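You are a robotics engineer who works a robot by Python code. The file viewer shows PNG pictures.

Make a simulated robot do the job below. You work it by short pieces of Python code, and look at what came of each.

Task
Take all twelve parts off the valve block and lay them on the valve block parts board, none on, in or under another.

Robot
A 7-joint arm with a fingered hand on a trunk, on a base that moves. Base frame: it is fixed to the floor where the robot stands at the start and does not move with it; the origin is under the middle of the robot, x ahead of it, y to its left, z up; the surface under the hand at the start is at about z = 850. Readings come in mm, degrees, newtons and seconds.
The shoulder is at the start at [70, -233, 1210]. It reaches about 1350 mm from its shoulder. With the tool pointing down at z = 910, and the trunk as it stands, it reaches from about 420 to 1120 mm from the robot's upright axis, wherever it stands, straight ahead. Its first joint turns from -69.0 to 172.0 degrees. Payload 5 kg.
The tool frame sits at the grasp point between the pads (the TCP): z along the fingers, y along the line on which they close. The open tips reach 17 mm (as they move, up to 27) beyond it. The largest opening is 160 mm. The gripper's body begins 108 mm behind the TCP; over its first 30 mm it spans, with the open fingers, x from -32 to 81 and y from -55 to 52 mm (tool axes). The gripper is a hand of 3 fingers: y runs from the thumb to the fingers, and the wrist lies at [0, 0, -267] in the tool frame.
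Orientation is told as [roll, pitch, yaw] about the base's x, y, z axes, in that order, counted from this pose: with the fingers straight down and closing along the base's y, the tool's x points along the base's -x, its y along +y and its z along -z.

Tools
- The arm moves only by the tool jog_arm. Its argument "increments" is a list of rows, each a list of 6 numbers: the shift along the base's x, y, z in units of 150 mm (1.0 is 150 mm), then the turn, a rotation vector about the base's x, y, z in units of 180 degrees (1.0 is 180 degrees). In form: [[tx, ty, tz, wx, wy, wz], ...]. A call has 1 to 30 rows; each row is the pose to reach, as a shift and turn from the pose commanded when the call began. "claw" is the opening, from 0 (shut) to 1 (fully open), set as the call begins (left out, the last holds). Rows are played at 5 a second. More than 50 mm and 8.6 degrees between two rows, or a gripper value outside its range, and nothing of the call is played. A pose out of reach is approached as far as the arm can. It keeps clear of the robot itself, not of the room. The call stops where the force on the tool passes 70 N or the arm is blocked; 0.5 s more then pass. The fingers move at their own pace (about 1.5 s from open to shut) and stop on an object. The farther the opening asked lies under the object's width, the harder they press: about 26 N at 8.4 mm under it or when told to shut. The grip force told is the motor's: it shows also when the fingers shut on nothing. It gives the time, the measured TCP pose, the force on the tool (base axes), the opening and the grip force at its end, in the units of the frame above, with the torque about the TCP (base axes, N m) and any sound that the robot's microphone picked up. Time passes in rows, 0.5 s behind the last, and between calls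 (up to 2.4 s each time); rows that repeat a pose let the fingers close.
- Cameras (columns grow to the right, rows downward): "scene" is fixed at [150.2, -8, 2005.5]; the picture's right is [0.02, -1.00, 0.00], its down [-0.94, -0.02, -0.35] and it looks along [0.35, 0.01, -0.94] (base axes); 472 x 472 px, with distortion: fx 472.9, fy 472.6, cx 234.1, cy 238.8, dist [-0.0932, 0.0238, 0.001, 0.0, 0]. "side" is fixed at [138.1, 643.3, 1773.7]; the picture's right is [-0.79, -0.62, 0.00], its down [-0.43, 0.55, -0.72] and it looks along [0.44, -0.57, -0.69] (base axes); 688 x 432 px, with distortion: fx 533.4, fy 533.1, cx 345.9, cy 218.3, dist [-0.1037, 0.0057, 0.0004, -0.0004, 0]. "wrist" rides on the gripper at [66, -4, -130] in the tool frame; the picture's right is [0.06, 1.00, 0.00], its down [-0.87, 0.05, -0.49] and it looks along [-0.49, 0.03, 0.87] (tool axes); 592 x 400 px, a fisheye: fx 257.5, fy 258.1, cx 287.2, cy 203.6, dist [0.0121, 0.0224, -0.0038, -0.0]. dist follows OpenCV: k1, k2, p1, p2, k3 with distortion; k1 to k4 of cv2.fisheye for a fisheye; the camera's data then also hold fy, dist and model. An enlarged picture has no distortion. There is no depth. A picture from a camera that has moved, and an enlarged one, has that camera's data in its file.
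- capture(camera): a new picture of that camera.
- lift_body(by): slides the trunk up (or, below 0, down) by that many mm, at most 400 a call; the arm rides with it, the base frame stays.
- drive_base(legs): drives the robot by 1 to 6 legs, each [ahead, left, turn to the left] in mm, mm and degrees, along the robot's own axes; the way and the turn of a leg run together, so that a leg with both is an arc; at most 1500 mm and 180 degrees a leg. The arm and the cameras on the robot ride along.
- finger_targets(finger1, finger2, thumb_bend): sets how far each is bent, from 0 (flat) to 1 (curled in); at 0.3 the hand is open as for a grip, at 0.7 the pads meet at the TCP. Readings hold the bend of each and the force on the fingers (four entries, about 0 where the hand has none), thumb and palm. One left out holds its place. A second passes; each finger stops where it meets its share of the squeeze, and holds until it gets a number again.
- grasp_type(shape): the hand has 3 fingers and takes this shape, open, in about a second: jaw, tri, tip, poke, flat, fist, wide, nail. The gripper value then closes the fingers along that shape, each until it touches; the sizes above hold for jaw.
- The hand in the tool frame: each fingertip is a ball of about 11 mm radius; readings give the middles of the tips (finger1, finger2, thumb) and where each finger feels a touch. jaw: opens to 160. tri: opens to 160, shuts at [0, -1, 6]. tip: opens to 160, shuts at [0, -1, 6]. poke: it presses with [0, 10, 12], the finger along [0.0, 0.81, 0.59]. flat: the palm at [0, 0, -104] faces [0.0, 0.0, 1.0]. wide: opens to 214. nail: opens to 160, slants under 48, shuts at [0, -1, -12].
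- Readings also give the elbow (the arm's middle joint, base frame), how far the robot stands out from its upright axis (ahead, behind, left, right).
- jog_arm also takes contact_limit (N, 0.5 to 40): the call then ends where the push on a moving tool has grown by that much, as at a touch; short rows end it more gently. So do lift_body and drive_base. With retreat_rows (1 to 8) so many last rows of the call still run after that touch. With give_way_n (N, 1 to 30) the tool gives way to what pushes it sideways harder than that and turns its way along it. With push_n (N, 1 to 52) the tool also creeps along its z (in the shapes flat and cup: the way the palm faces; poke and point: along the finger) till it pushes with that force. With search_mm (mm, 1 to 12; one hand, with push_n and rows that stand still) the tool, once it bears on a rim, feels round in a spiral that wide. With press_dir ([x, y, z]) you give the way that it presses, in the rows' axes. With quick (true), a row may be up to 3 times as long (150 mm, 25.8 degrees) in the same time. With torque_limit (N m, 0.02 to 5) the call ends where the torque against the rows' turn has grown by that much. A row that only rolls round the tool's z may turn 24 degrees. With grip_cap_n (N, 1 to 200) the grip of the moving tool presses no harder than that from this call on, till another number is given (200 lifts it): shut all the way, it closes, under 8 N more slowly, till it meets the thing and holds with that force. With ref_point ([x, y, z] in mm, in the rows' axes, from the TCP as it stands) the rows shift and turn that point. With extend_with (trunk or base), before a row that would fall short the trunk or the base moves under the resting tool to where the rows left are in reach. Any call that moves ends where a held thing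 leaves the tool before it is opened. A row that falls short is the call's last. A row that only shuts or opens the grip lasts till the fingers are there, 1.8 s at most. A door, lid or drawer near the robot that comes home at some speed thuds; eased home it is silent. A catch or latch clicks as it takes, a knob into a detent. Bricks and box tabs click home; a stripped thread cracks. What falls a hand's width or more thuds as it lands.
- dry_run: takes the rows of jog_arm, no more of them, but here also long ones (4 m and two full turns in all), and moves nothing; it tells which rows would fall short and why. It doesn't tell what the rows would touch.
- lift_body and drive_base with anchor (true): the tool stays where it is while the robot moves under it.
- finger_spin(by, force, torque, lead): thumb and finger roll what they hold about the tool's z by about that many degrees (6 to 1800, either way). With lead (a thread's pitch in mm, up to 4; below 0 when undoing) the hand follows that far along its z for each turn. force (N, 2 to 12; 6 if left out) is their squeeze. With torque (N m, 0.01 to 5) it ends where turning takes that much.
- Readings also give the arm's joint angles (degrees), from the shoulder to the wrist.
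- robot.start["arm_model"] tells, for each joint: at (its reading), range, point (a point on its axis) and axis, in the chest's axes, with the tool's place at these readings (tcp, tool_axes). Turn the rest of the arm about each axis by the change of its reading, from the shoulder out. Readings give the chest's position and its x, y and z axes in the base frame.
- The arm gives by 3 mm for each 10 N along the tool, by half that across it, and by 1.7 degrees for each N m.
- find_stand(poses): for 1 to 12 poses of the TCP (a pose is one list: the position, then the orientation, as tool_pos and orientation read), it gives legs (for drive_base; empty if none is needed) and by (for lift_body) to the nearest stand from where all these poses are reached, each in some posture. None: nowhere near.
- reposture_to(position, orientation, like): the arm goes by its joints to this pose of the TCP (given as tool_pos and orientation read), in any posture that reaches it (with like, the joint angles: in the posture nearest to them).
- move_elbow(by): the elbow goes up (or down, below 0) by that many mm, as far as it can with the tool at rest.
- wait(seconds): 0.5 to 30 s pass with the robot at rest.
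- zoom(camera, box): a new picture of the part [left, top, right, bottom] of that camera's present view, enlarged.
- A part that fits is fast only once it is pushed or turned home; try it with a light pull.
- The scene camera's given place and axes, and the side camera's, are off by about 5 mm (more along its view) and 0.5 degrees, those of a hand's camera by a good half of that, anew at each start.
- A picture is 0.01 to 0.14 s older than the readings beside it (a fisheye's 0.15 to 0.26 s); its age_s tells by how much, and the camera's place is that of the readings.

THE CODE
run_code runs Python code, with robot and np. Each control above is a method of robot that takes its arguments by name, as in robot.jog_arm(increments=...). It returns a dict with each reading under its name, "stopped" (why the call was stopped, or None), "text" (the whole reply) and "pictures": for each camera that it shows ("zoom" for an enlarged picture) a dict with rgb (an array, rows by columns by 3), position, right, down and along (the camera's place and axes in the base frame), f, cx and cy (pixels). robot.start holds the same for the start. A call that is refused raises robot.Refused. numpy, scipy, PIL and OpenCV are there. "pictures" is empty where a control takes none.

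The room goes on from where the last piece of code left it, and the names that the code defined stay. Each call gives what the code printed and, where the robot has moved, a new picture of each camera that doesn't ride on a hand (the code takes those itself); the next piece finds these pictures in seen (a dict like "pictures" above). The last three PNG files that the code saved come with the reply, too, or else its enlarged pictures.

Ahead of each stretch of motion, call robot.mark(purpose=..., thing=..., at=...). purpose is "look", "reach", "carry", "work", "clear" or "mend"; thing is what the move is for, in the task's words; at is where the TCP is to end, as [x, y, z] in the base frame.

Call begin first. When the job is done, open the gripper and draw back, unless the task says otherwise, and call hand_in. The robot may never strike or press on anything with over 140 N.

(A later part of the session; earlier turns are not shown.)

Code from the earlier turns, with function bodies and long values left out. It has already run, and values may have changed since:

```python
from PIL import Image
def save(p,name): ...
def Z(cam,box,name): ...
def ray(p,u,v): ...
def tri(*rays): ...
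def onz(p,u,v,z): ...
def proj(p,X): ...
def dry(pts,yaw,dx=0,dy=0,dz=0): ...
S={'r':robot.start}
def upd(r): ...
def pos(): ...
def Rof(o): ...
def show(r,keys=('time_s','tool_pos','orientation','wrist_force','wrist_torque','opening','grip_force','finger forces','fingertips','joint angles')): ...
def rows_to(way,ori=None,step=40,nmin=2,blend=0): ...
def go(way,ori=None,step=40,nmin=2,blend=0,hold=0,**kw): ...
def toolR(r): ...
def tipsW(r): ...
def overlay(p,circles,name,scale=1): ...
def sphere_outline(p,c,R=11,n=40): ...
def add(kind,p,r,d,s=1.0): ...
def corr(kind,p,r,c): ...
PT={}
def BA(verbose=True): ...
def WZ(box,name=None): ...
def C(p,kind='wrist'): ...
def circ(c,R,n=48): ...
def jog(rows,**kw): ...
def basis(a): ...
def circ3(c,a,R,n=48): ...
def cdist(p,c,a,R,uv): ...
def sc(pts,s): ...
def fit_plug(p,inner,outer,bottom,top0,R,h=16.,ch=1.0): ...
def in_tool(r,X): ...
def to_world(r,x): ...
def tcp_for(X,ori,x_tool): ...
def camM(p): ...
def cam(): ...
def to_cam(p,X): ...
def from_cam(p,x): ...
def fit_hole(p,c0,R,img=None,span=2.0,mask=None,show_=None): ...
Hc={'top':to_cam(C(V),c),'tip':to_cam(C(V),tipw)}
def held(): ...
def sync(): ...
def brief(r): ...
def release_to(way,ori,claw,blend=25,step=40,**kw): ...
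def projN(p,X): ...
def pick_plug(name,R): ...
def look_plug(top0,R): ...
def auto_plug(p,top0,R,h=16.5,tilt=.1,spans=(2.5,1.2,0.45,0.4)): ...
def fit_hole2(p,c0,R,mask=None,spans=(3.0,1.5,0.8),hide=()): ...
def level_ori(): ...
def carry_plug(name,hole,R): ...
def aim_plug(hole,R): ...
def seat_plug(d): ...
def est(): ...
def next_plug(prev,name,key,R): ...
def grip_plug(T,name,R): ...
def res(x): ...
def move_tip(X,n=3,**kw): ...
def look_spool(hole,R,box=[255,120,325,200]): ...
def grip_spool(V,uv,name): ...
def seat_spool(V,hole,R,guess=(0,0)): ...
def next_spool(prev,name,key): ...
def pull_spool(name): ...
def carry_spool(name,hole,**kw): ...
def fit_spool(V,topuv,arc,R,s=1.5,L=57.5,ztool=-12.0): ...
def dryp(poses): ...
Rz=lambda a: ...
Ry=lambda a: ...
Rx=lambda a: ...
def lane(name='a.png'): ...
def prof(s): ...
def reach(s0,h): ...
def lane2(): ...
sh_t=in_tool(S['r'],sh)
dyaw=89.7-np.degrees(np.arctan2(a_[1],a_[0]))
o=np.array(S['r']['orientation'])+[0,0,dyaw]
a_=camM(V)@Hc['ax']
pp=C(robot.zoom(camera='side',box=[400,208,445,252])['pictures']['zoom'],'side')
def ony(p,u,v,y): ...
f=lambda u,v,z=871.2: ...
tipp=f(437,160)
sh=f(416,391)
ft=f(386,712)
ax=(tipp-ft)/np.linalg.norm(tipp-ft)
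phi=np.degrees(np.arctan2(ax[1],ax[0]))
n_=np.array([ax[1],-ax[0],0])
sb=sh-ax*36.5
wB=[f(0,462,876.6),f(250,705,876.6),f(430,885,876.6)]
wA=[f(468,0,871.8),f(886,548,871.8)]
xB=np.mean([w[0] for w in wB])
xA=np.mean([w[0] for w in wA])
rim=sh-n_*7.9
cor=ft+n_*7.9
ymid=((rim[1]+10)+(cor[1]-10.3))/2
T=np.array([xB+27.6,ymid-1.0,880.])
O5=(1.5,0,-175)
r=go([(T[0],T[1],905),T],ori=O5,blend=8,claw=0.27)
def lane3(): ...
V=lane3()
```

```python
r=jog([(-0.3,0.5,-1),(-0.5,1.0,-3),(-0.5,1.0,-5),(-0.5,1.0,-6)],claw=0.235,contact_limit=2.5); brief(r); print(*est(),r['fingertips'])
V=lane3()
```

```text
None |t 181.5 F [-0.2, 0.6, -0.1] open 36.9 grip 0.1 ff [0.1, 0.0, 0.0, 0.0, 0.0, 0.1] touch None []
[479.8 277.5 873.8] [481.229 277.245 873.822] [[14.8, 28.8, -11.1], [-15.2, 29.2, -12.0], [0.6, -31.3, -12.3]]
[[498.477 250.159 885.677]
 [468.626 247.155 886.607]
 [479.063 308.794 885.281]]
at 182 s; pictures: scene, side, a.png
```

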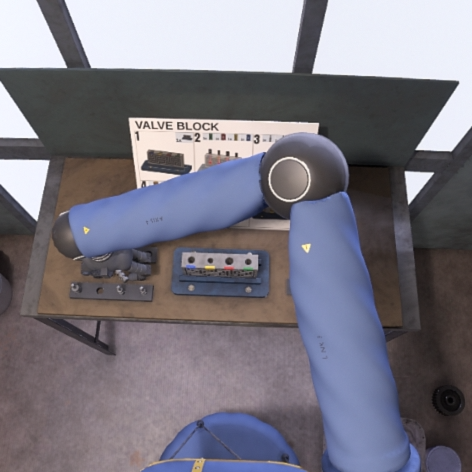

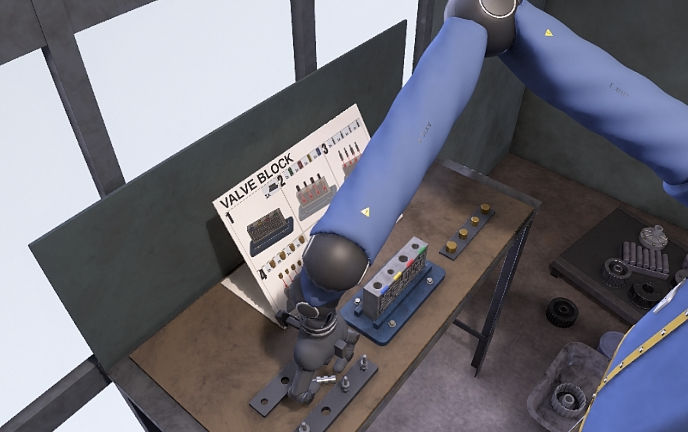

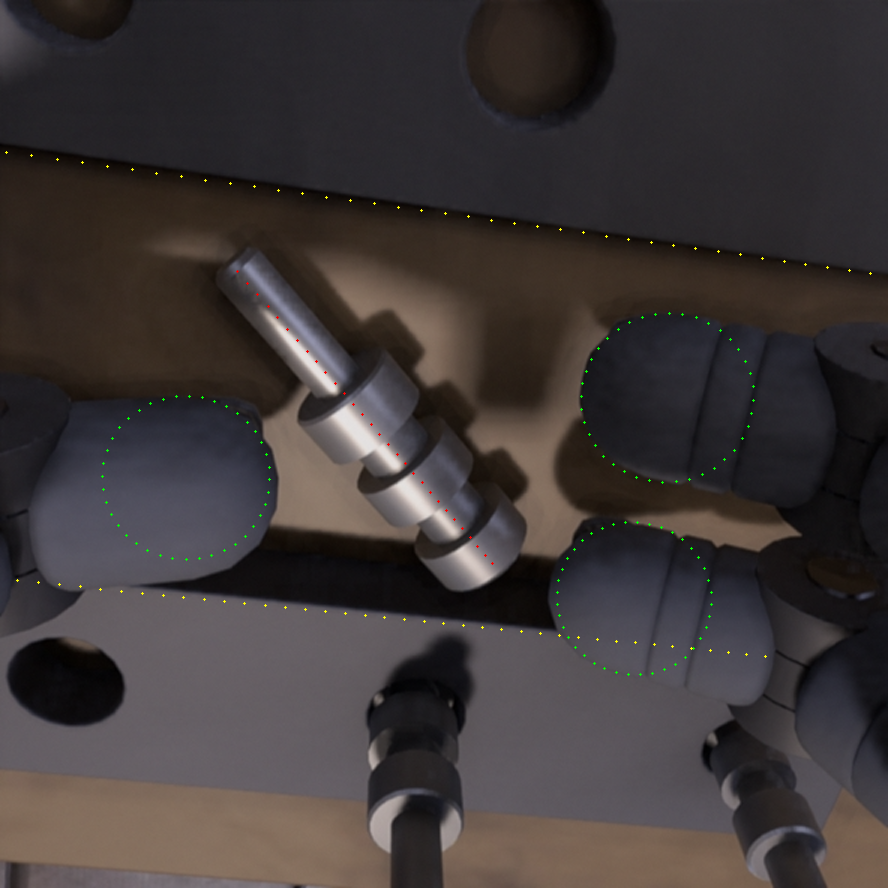

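```python
r=jog([(-0.2,0,z) for z in (-4,-8,-10.5,-12,-13.2)],contact_limit=2.5); brief(r); print(*est())
if pos()[2]<864.5:
    r=jog([(0,0,0)]*6,claw=0.0,grip_cap_n=7); brief(r); print(*est(),r['fingertips'])
V=lane3()
```

```text
stopped in row 5: the force on the tool changed by as much as was asked; the commanded pose now lies on the row's line, as far along as the tool got |t 183.1 F [-0.1, 0.5, 1.0] open 37.5 grip 0.0 ff [0.1, 0.1, 0.1, 0.1, 0.6, 0.0] touch [None, None, [0.0, -31.1, -1.8]] []
[481.1 278.4 861.6] [479.775 277.61  862.493]
None |t 185.0 F [-0.7, 0.5, 0.3] open 14.8 grip 3.5 ff [0.0, 1.8, 0.0, 0.0, 2.3, 0.1] touch [None, [-13.8, 12.0, -10.5], [3.9, -13.2, -10.6]] []
[480.9 278.6 861.4] [479.501 277.772 862.395] [[14.6, 10.1, -12.0], [-15.0, 21.7, -11.2], [-0.1, -22.7, -14.0]]
[[494.938 269.336 874.63 ]
 [466.493 255.121 874.188]
 [477.365 300.733 875.793]]
at 185 s; pictures: scene, side, a.png
```

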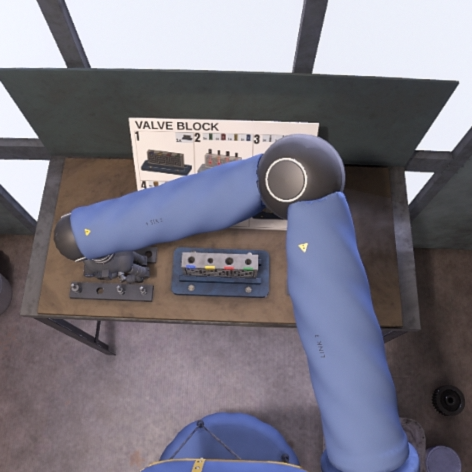

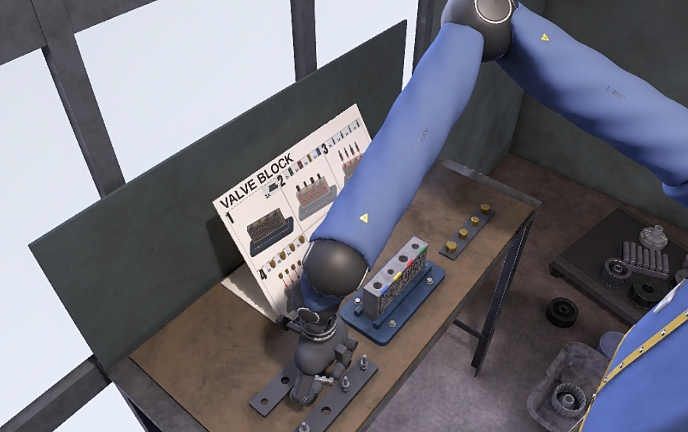

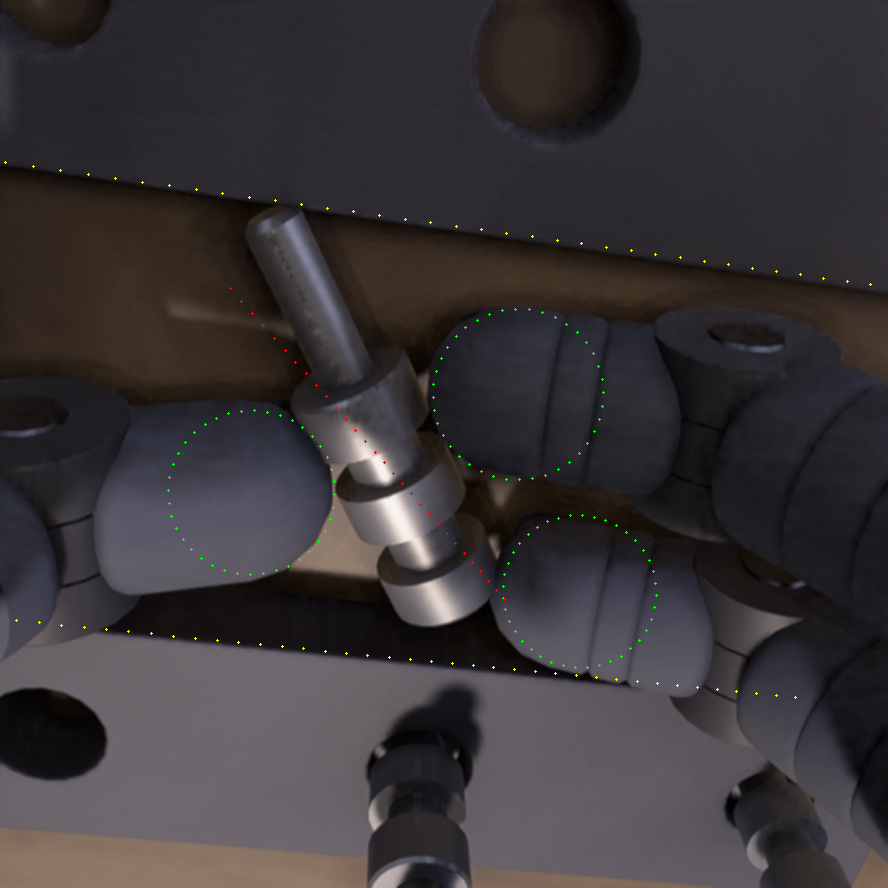

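```python
r=jog([(0,0,0)]*3,claw=0.0,grip_cap_n=10); brief(r); print(*est(),r['fingertips'])
V=C(WZ([225,130,355,245])); overlay(V,[],'a.png',1.5)
```

```text
None |t 185.9 F [-1.4, 0.9, 0.0] open 12.1 grip 10.0 ff [1.9, 5.0, 0.1, 0.0, 7.6, 0.1] touch [[12.4, -0.6, -11.2], [-15.3, 10.6, -9.8], [3.8, -13.1, -10.6]] []
[480.7 278.6 861.7] [479.387 278.774 861.938] [[15.3, 8.4, -12.8], [-14.9, 19.8, -11.5], [-0.2, -21.5, -13.4]]
at 186 s; pictures: scene, side, a.png
```

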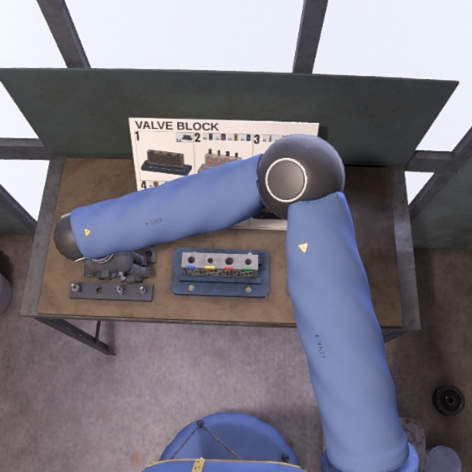

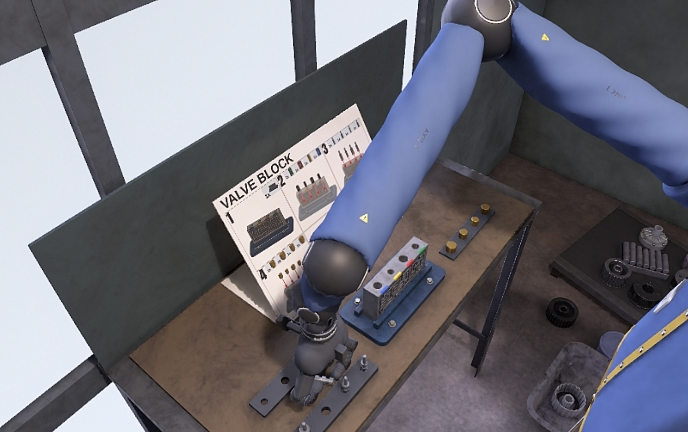

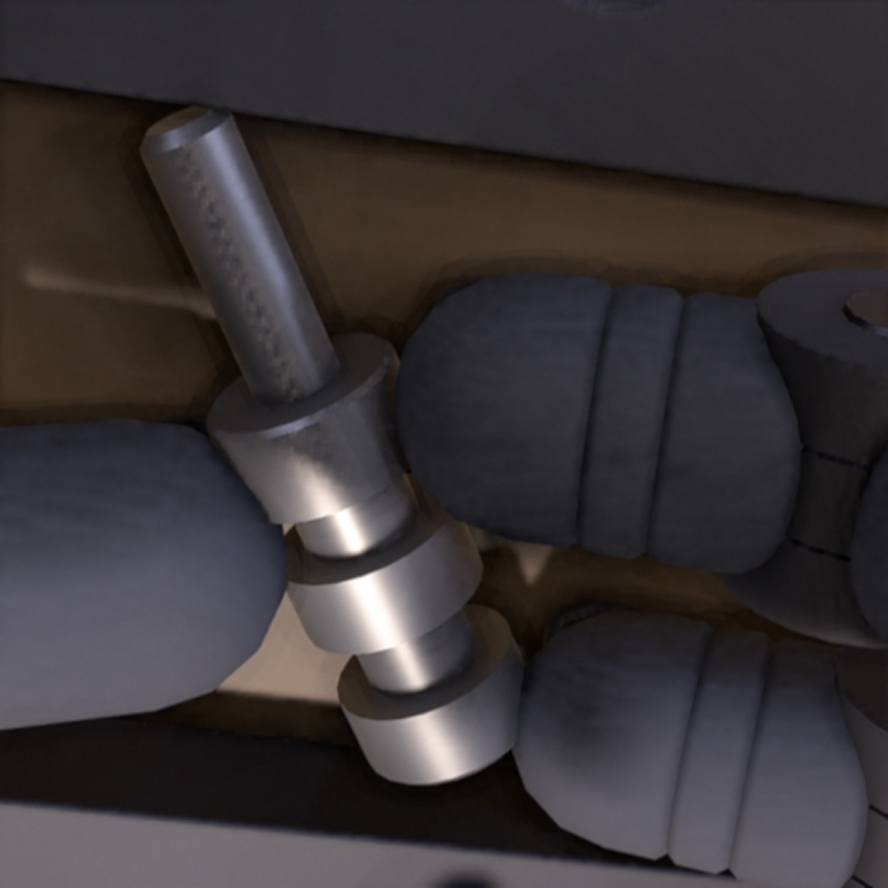

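```python
robot.mark(purpose='carry',thing='spool from the blue mark',at=list(map(float,pos()+[-1.5,0,19])))
r=jog([(-0.8,0,1),(-1.5,0,4),(-1.5,0,9),(-1.5,0,14),(-1.5,0,19)]); brief(r); print(*est(),r['fingertips'])
V=C(WZ([225,130,355,245])); overlay(V,[],'a.png',1.5)
p=C(Z('side',[295,355,355,405],'b.png'),'side')
```

```text
None |t 187.4 F [-0.3, 0.3, -1.1] open 9.0 grip 7.1 ff [4.0, 1.2, 0.0, 0.1, 5.1, 0.0] touch [[11.9, 0.9, -7.1], [-17.0, 7.9, -9.1], [2.6, -11.0, -9.2]] []
[477.3 278.  879.6] [477.972 278.436 880.55 ] [[13.9, 9.5, -12.1], [-15.0, 15.9, -13.7], [0.2, -20.2, -12.5]]
at 187 s; pictures: scene, side, a.png, b.png
```

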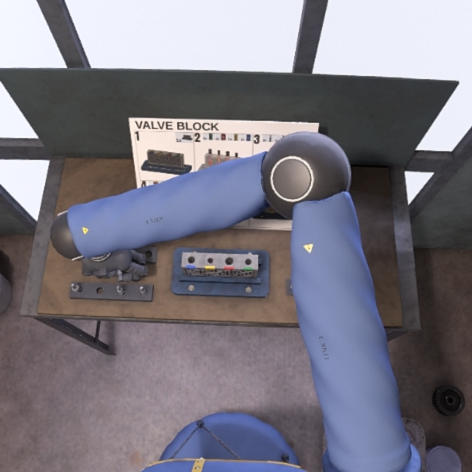

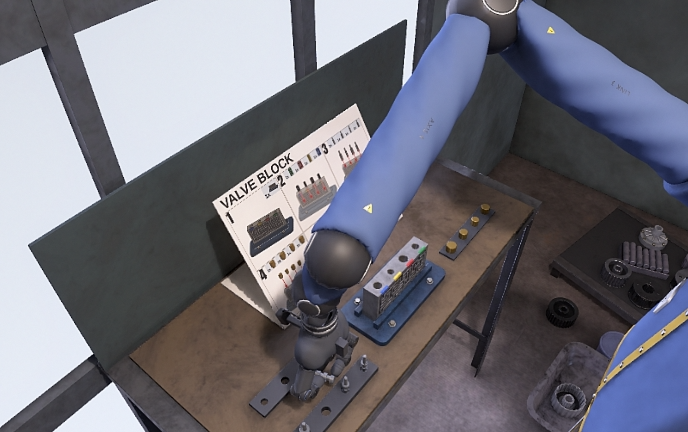

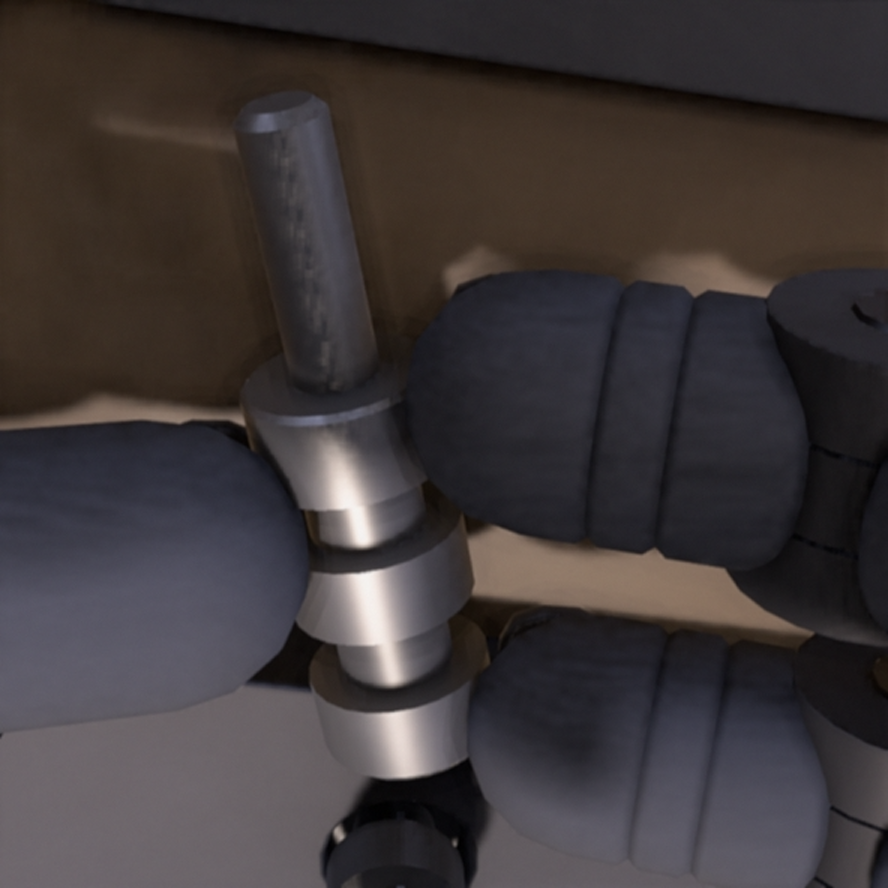

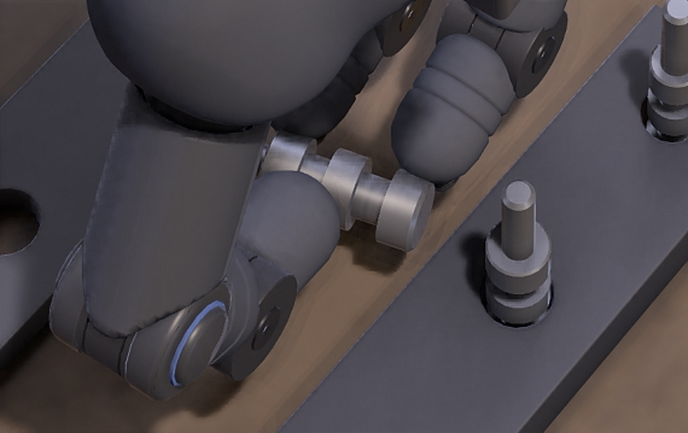

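```python
ftw=tri(ray(p,420,214),ray(V,400/1.5,745/1.5)); print(ftw, in_tool(S['r'],ftw[0]))
zc=ftw[0][2]; f=lambda u,v,z=zc: onz(V,u/1.5,v/1.5,z)
sh=f(330,378); tipp=f(282,105); a_=tipp-ftw[0]; a_/=np.linalg.norm(a_); ph=np.degrees(np.arctan2(a_[1],a_[0])); print(sh,tipp,ph,np.linalg.norm(tipp-ftw[0]))
Hc['sh']=to_cam(V,sh); Hc['ax']=camM(V).T@a_
sc0=C(robot.start['pictures']['scene'],'scene'); print('sign corner',onz(sc0,142,225,863.3))
o=np.array(S['r']['orientation'])+[0,0,80-ph]; aim=np.array([np.cos(np.radians(80)),np.sin(np.radians(80)),0])
T=tcp_for(PT['A3']+aim*8+[0,0,7.9+5],o,in_tool(S['r'],sh)); print(T,o)
robot.mark(purpose='carry',thing='spool from the blue mark',at=list(map(float,T-[0,0,5])))
r=go([(T[0],T[1],max(T[2],pos()[2]-3))],ori=o,step=14); brief(r); print(*est())
V=C(WZ([225,130,355,245])); sh=from_cam(V,Hc['sh']); a_=camM(V)@Hc['ax']; print(sh,a_)
overlay(V,[([sh+a_*s_ for s_ in range(-36,22,2)],(255,0,0)),(circ(PT['A3'],8.9),(0,255,0))],'a.png',1.5)
p=C(Z('side',[270,330,340,390],'b.png'),'side')
```

```text
(array([456.962, 276.43 , 888.721]), [np.float64(1.20326189350288), np.float64(1.2032618935029744)]) [-21.101   0.393  -8.174]
[492.014 288.006 888.721] [512.832 293.995 888.721] 17.45172504133086 58.56652502701335
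sign corner [615.75  241.374 863.3  ]
[536.176 262.303 876.495] [   1.559    0.03  -112.462]
None |t 189.9 F [-0.1, -0.1, -0.2] open 7.7 grip 7.3 ff [6.8, 1.3, 0.0, 0.0, 7.5, 0.1] touch [[10.5, 0.7, -5.1], [-16.9, 7.0, -7.8], [3.1, -12.2, -6.8]] []
[536.8 261.2 877.5] [536.725 260.918 879.455]
[534.634 277.753 887.685] [0.169 0.986 0.003]
at 190 s; pictures: scene, side, a.png, b.png
```

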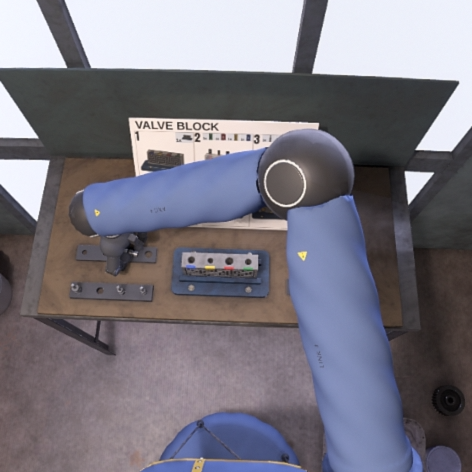

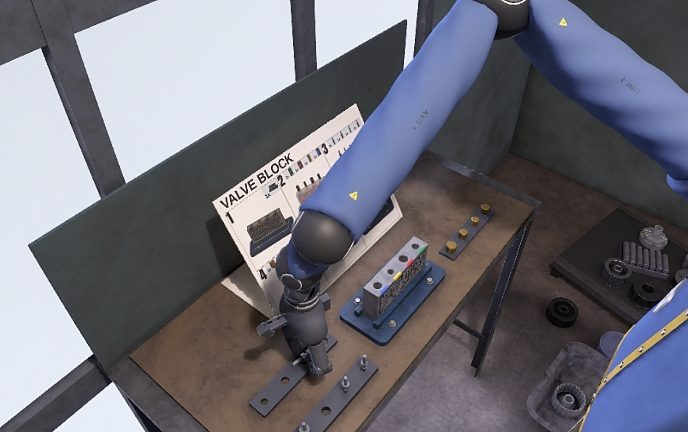

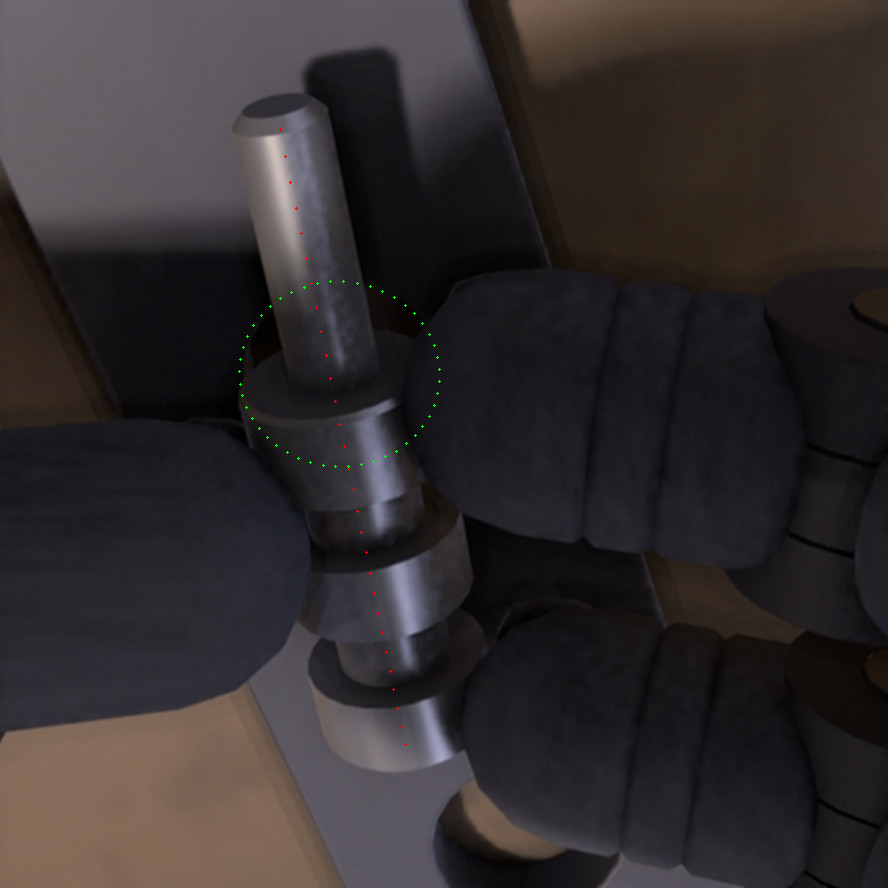

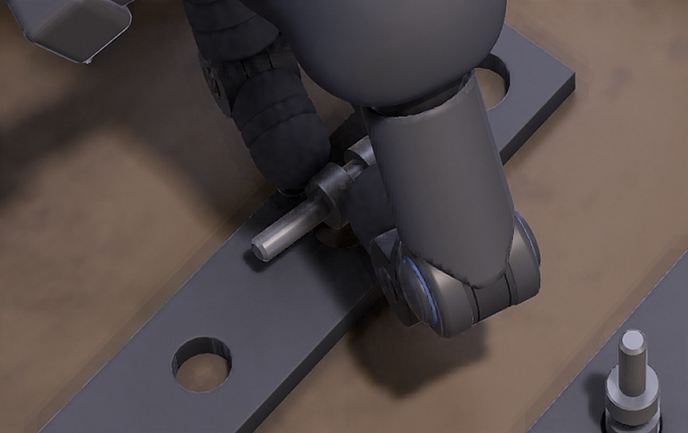

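```python
r=jog([(-0.5,0.8,z) for z in (-2.5,-5,-7,-8.5,-9.5)],contact_limit=2.5); brief(r); print(*est())
print(from_cam(cam(),Hc['sh']))
robot.mark(purpose='clear',thing='spool from the blue mark',at=list(map(float,pos()+[0,0,30])))
r=jog([(0,0,0)]*2,claw=0.135); brief(r); print(*est(),r['fingertips'])
V=C(WZ([225,130,355,245])); overlay(V,[(circ(PT['A3'],8.9),(0,255,0))],'a.png',1.5)
p=C(Z('side',[270,330,340,390],'b.png'),'side')
```

```text
stopped in row 4: the force on the tool changed by as much as was asked; the commanded pose now lies on the row's line, as far along as the tool got |t 191.1 F [0.8, 0.8, 1.2] open 7.7 grip 8.2 ff [7.5, 2.3, 0.0, 0.1, 9.8, 0.0] touch [[10.8, 1.3, -4.8], [-17.3, 7.5, -7.7], [3.8, -12.2, -6.4]] []
[534.6 262.9 873.6] [534.632 263.354 875.376]
[532.592 280.207 883.581]
None |t 192.4 F [0.1, 0.7, -0.2] open 20.6 grip 0.1 ff [0.0, 0.1, 0.0, 0.0, 0.1, 0.0] touch None []
[534.6 262.8 873.1] [534.572 263.292 874.902] [[14.8, 21.5, -12.0], [-14.5, 20.8, -10.6], [0.3, -23.3, -13.2]]
at 192 s; pictures: scene, side, a.png, b.png
```

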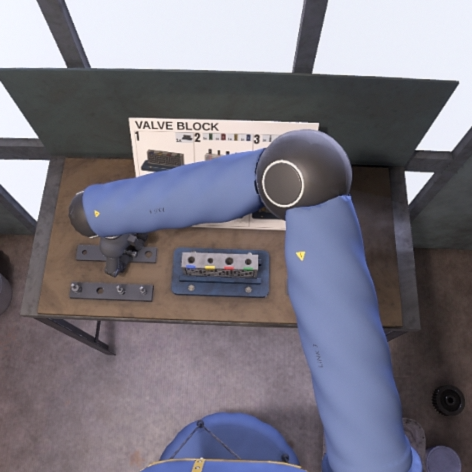

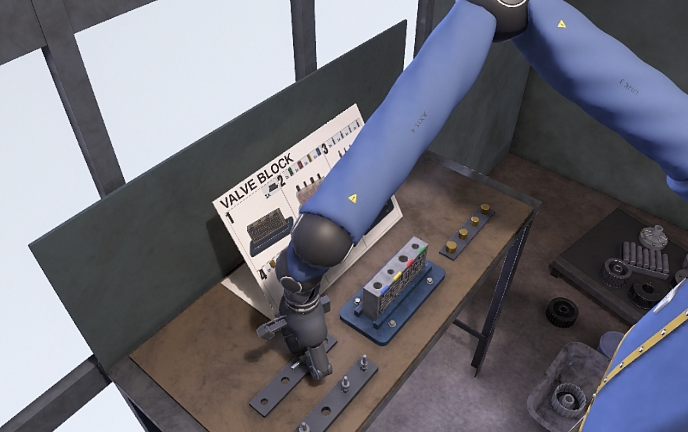

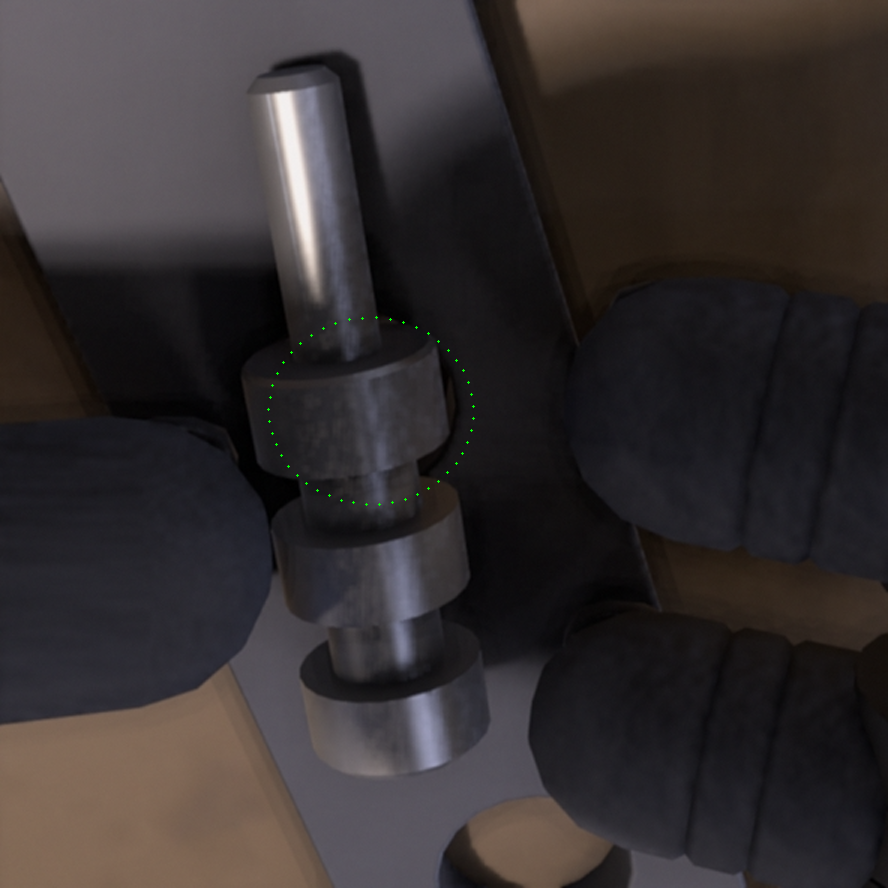

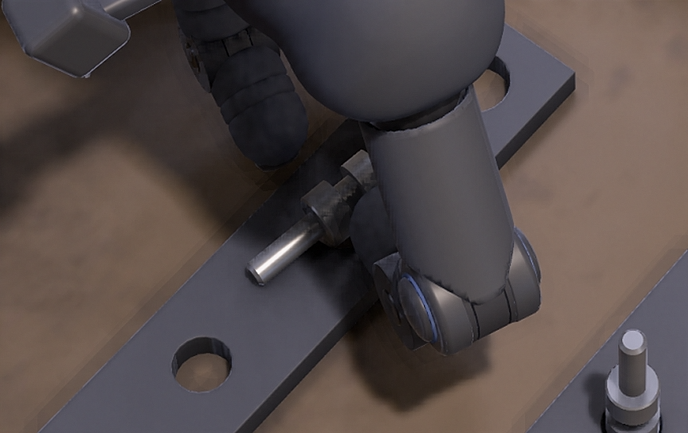

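```python
yt=toolR(S['r'])[:,1]
r=jog([(*(-yt[:2]*2),2),(*(-yt[:2]*2.5),10),(*(-yt[:2]*2.5),28),(-5,-4,55),(-12,-14,85)]); brief(r); sync()
print(dryp([((505,180,1010),Rz(-100)),((491.5,90,1010),Rz(-90)),((491.5,90,940),Rz(-90))]))
if r['stopped'] is None:
    robot.mark(purpose='reach',thing='valve block, to tip the springs out',at=[491.5,90.,941.])
    r=upd(robot.grasp_type(shape='jaw')); brief(r); sync()
    r=go([(505,190,1010),(491.5,90,1012),(491.5,90,985)],ori=(0,0,-90.3),blend=20,claw=0.36); brief(r); print(*est(),r['joint angles'])
w=robot.capture(camera='wrist')['pictures']['wrist']; save(w,'a.png')
p=C(Z('side',[250,320,390,432],'b.png'),'side')
```

```text
None |t 193.9 F [-0.3, -0.9, 0.3] open 20.6 grip 0.0 ff [0.0, 0.0, 0.1, 0.1, 0.1, 0.0] touch None []
every row is in reach
fingertips at the last pose, as now bent (base frame): [[514.0, 102.0, 953.0], [513.0, 72.0, 952.0], [469.0, 87.0, 953.0]]
None |t 194.8 F [0.7, -0.4, -0.3] open 157.0 grip 0.0 ff [0.0, 0.1, 0.0, 0.0, 0.0, 0.0] touch None []
None |t 197.4 F [0.2, 0.6, -0.2] open 58.5 grip 0.0 ff [0.0, 0.0, 0.0, 0.0, 0.0, 0.1] touch None []
[491.   89.2 987.7] [490.802  90.698 987.727] [134.2, 5.9, -125.0, 116.8, -45.3, 27.2, -161.9]
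at 197 s; pictures: scene, side, a.png, b.png
```

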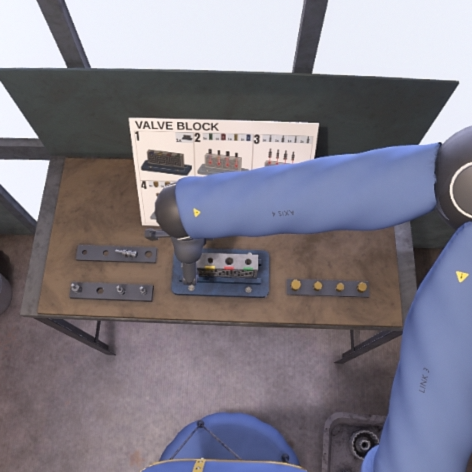

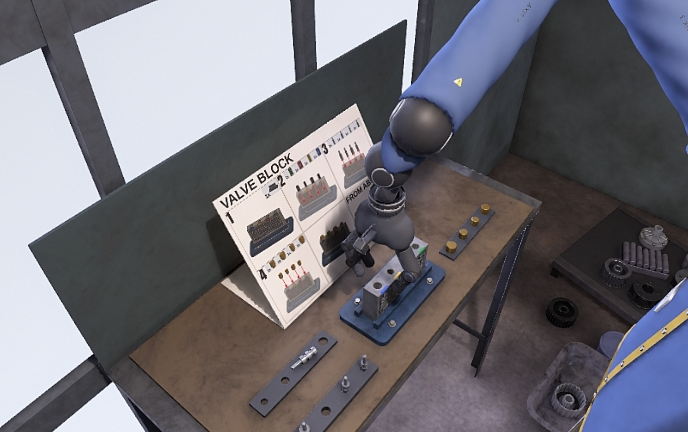

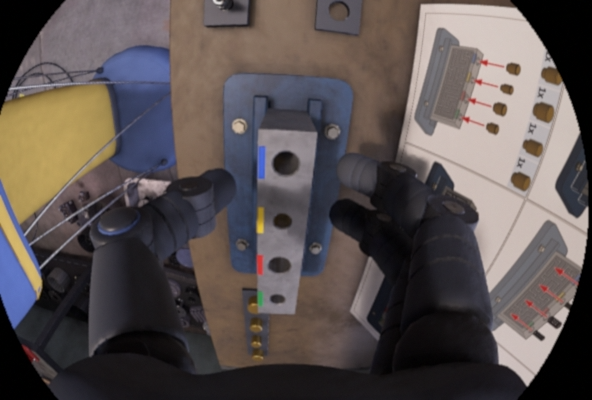

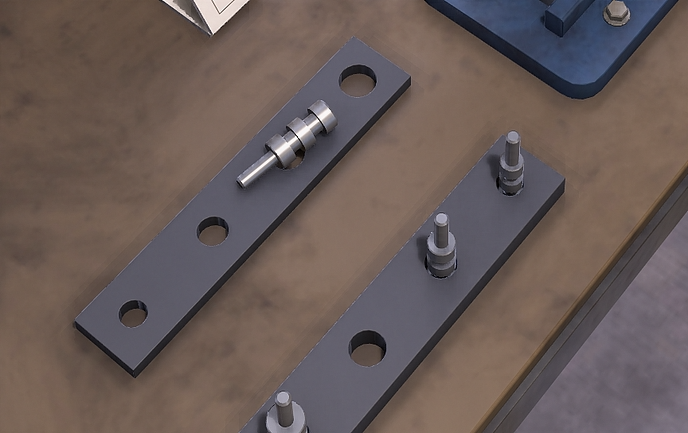

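```python
before=robot.zoom(camera='side',box=[335,265,435,345])['pictures']['zoom']
r=go([(492.3,90.5,943)],ori=(0,0,-90.3),step=20); brief(r); print(*est())
r=jog([(0,0,0)]*4,claw=0.0,grip_cap_n=200); brief(r); print(*est())
g0=Z('side',[335,265,435,345],'a.png')
robot.mark(purpose='work',thing='valve block, light pull to see whether it lifts',at=[492.3,90.5,955.])
r=jog([(0,0,z) for z in (2,4,6,8,10,12)],contact_limit=22); brief(r); print(r['text']); print(*est())
g1=Z('side',[335,265,435,345],'b.png')
d=np.abs(np.asarray(g1['rgb']).astype(float)-np.asarray(g0['rgb'])).mean(2); Image.fromarray(np.clip(d*5,0,255).astype('uint8')).save('c.png')
```

```text
None |t 199.0 F [-0.3, -0.4, 0.4] open 58.5 grip 0.0 ff [0.0, 0.0, 0.0, 0.0, 0.1, 0.0] touch None []
[492.4  88.2 941.3] [493.648  88.322 942.022]
None |t 201.2 F [0.4, 0.2, -0.3] open 32.9 grip 26.4 ff [11.7, 11.0, 0.0, 0.0, 22.2, 0.0] touch [[15.4, 17.4, 5.1], [-15.3, 17.6, 5.4], [-0.1, -18.9, 3.8]] []
[492.4  88.3 940.8] [492.637  87.691 940.732]
None |t 202.7 F [2.4, 1.0, -17.3] open 31.6 grip 25.9 ff [11.0, 11.3, 0.0, 0.1, 19.9, 0.1] touch [[14.8, 17.1, 7.1], [-14.8, 16.3, 6.0], [-0.2, -19.1, 3.5]] []
time_s: 202.7
tool_pos: [493.3, 87.9, 947.9]
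orientation: [0.2, -0.1, -90.2]
wrist_force: [2.4, 1.0, -17.3]
wrist_torque: [-0.02, -0.05, 0.01]
opening: 31.6
grip_force: 25.9
shape: jaw
bend: [0.63, 0.63, 0.61]
finger forces: [11.0, 11.3, 0.0, 0.1, 19.9, 0.1]
fingertips: [[15.1, 25.2, 7.8], [-15.4, 24.8, 5.5], [0.0, -27.9, 4.3]]
touch: [[14.8, 17.1, 7.1], [-14.8, 16.3, 6.0], [-0.2, -19.1, 3.5]]
joint angles: [131.6, 4.9, -126.5, 117.2, -44.3, 23.5, -161.4]
elbow: [391.0, -252.5, 1568.0]
joints allow a turn about the tool's z of: [340.0, -10.0]
trunk travel left (down, up): [-602.0, 338.0]
robot x, y, heading: [-114.3, -1.1, -0.0]
stands out: [679.0, 280.0, 280.0, 350.0]
chest position: [-106.2, -2.4, 1211.7]
chest axes: [[1.0, 0.0, -0.0054], [0.0, 1.0, 0.0015], [0.0054, -0.0015, 1.0]]
[493.3  87.9 947.9] [492.47   89.485 949.839]
at 203 s; pictures: scene, side, a.png, b.png, c.png
```

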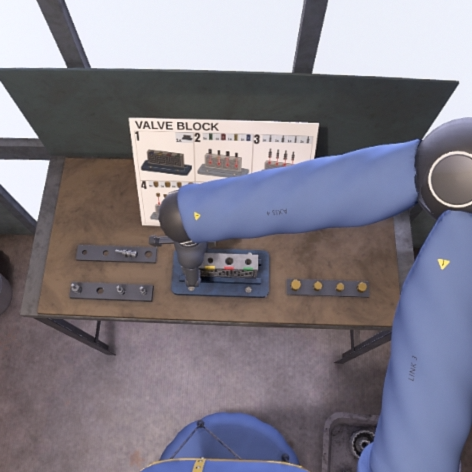

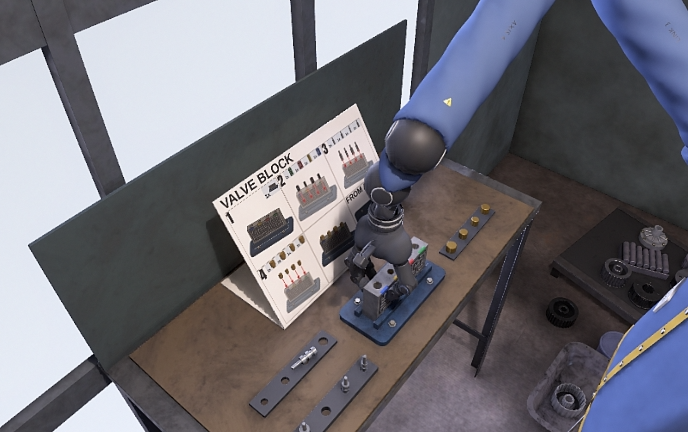

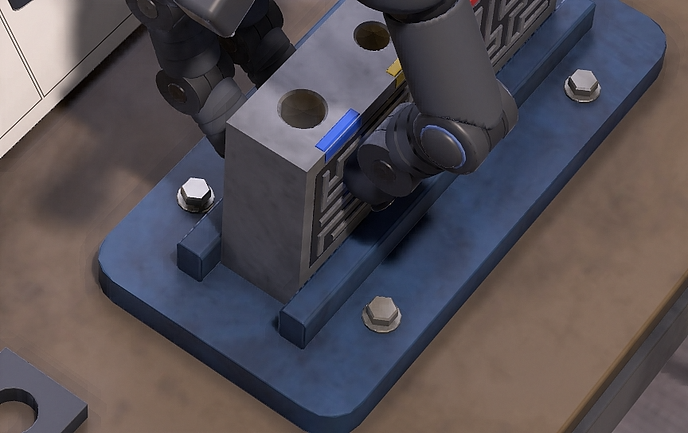

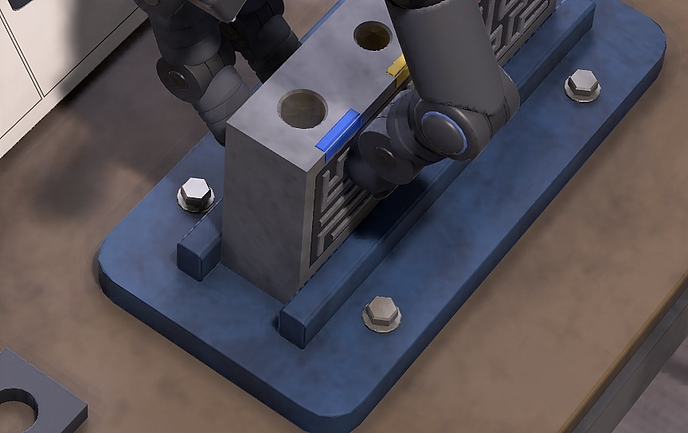

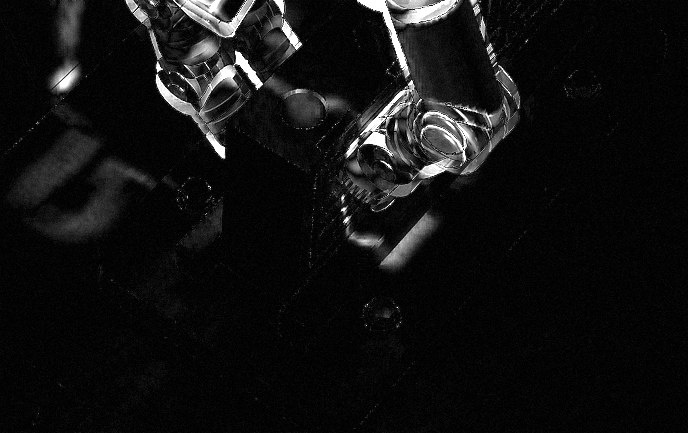

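```python
robot.mark(purpose='work',thing='valve block, light push to see whether it is loose',at=list(map(float,pos()+[-6,0,0])))
r=jog([(-x,0,0) for x in (1.5,3,4.5,6,7.5)],contact_limit=18); brief(r); print(*est())
g2=Z('side',[335,265,435,345],'b.png')
d=np.abs(np.asarray(g2['rgb']).astype(float)-np.asarray(g0['rgb'])).mean(2); Image.fromarray(np.clip(d*5,0,255).astype('uint8')).save('c.png')
```

```text
None |t 204.0 F [6.6, 0.7, -16.5] open 30.8 grip 25.7 ff [11.4, 13.3, 0.0, 0.0, 18.7, 0.0] touch [[14.7, 18.4, 7.7], [-16.1, 19.1, 6.3], [0.1, -17.1, 4.5]] []
[485.5  88.  948.7] [487.766  88.177 950.057]
at 204 s; pictures: scene, side, b.png, c.png
```

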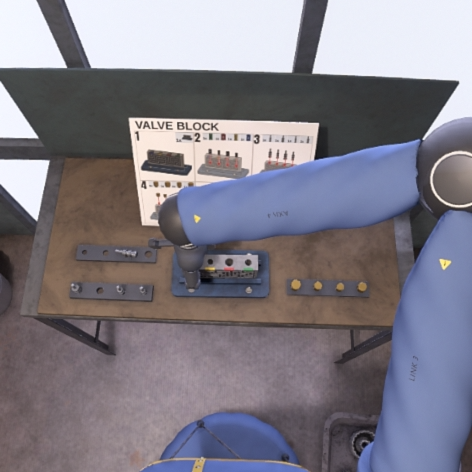

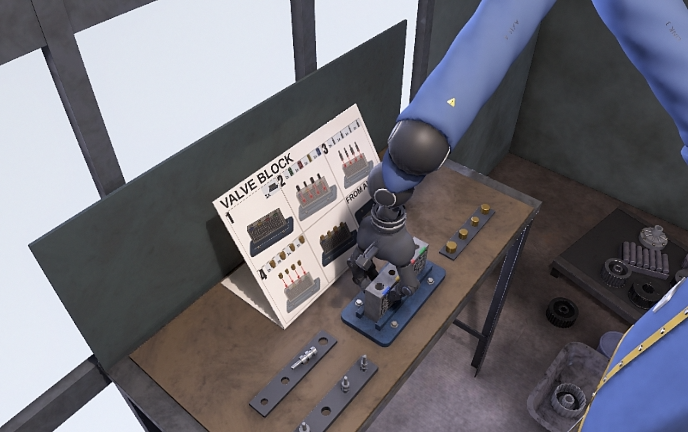

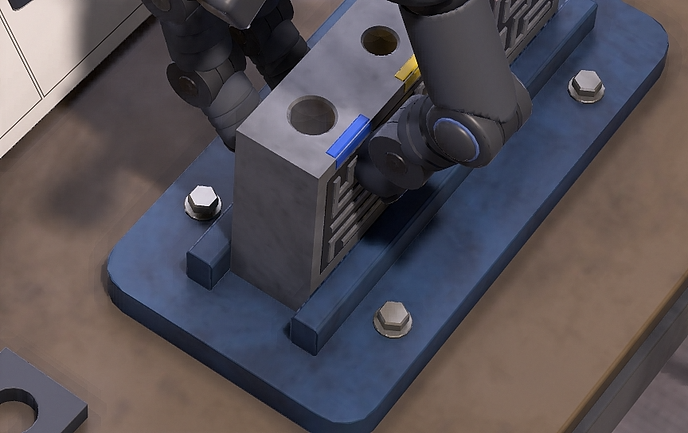

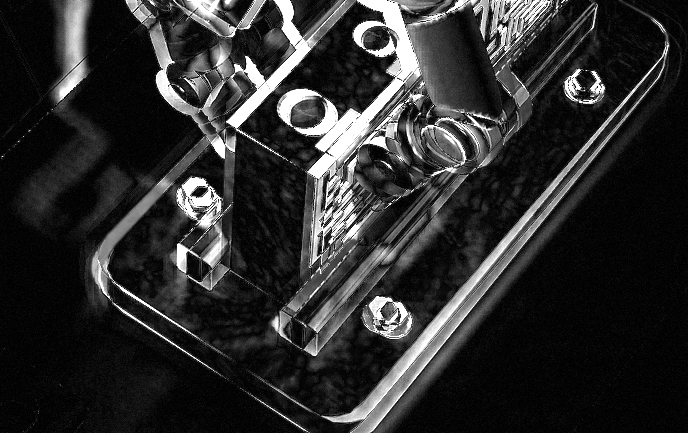

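```python
q=C(Z('scene',[160,205,320,340],'a.png'),'scene'); overlay(q,[],'a.png',2)
p=C(Z('side',[260,190,480,380],'b.png'),'side'); overlay(p,[],'b.png',2)
w=robot.capture(camera='wrist')['pictures']['wrist']; save(w,'c.png')
```

```text
at 204 s; pictures: a.png, b.png, c.png
```

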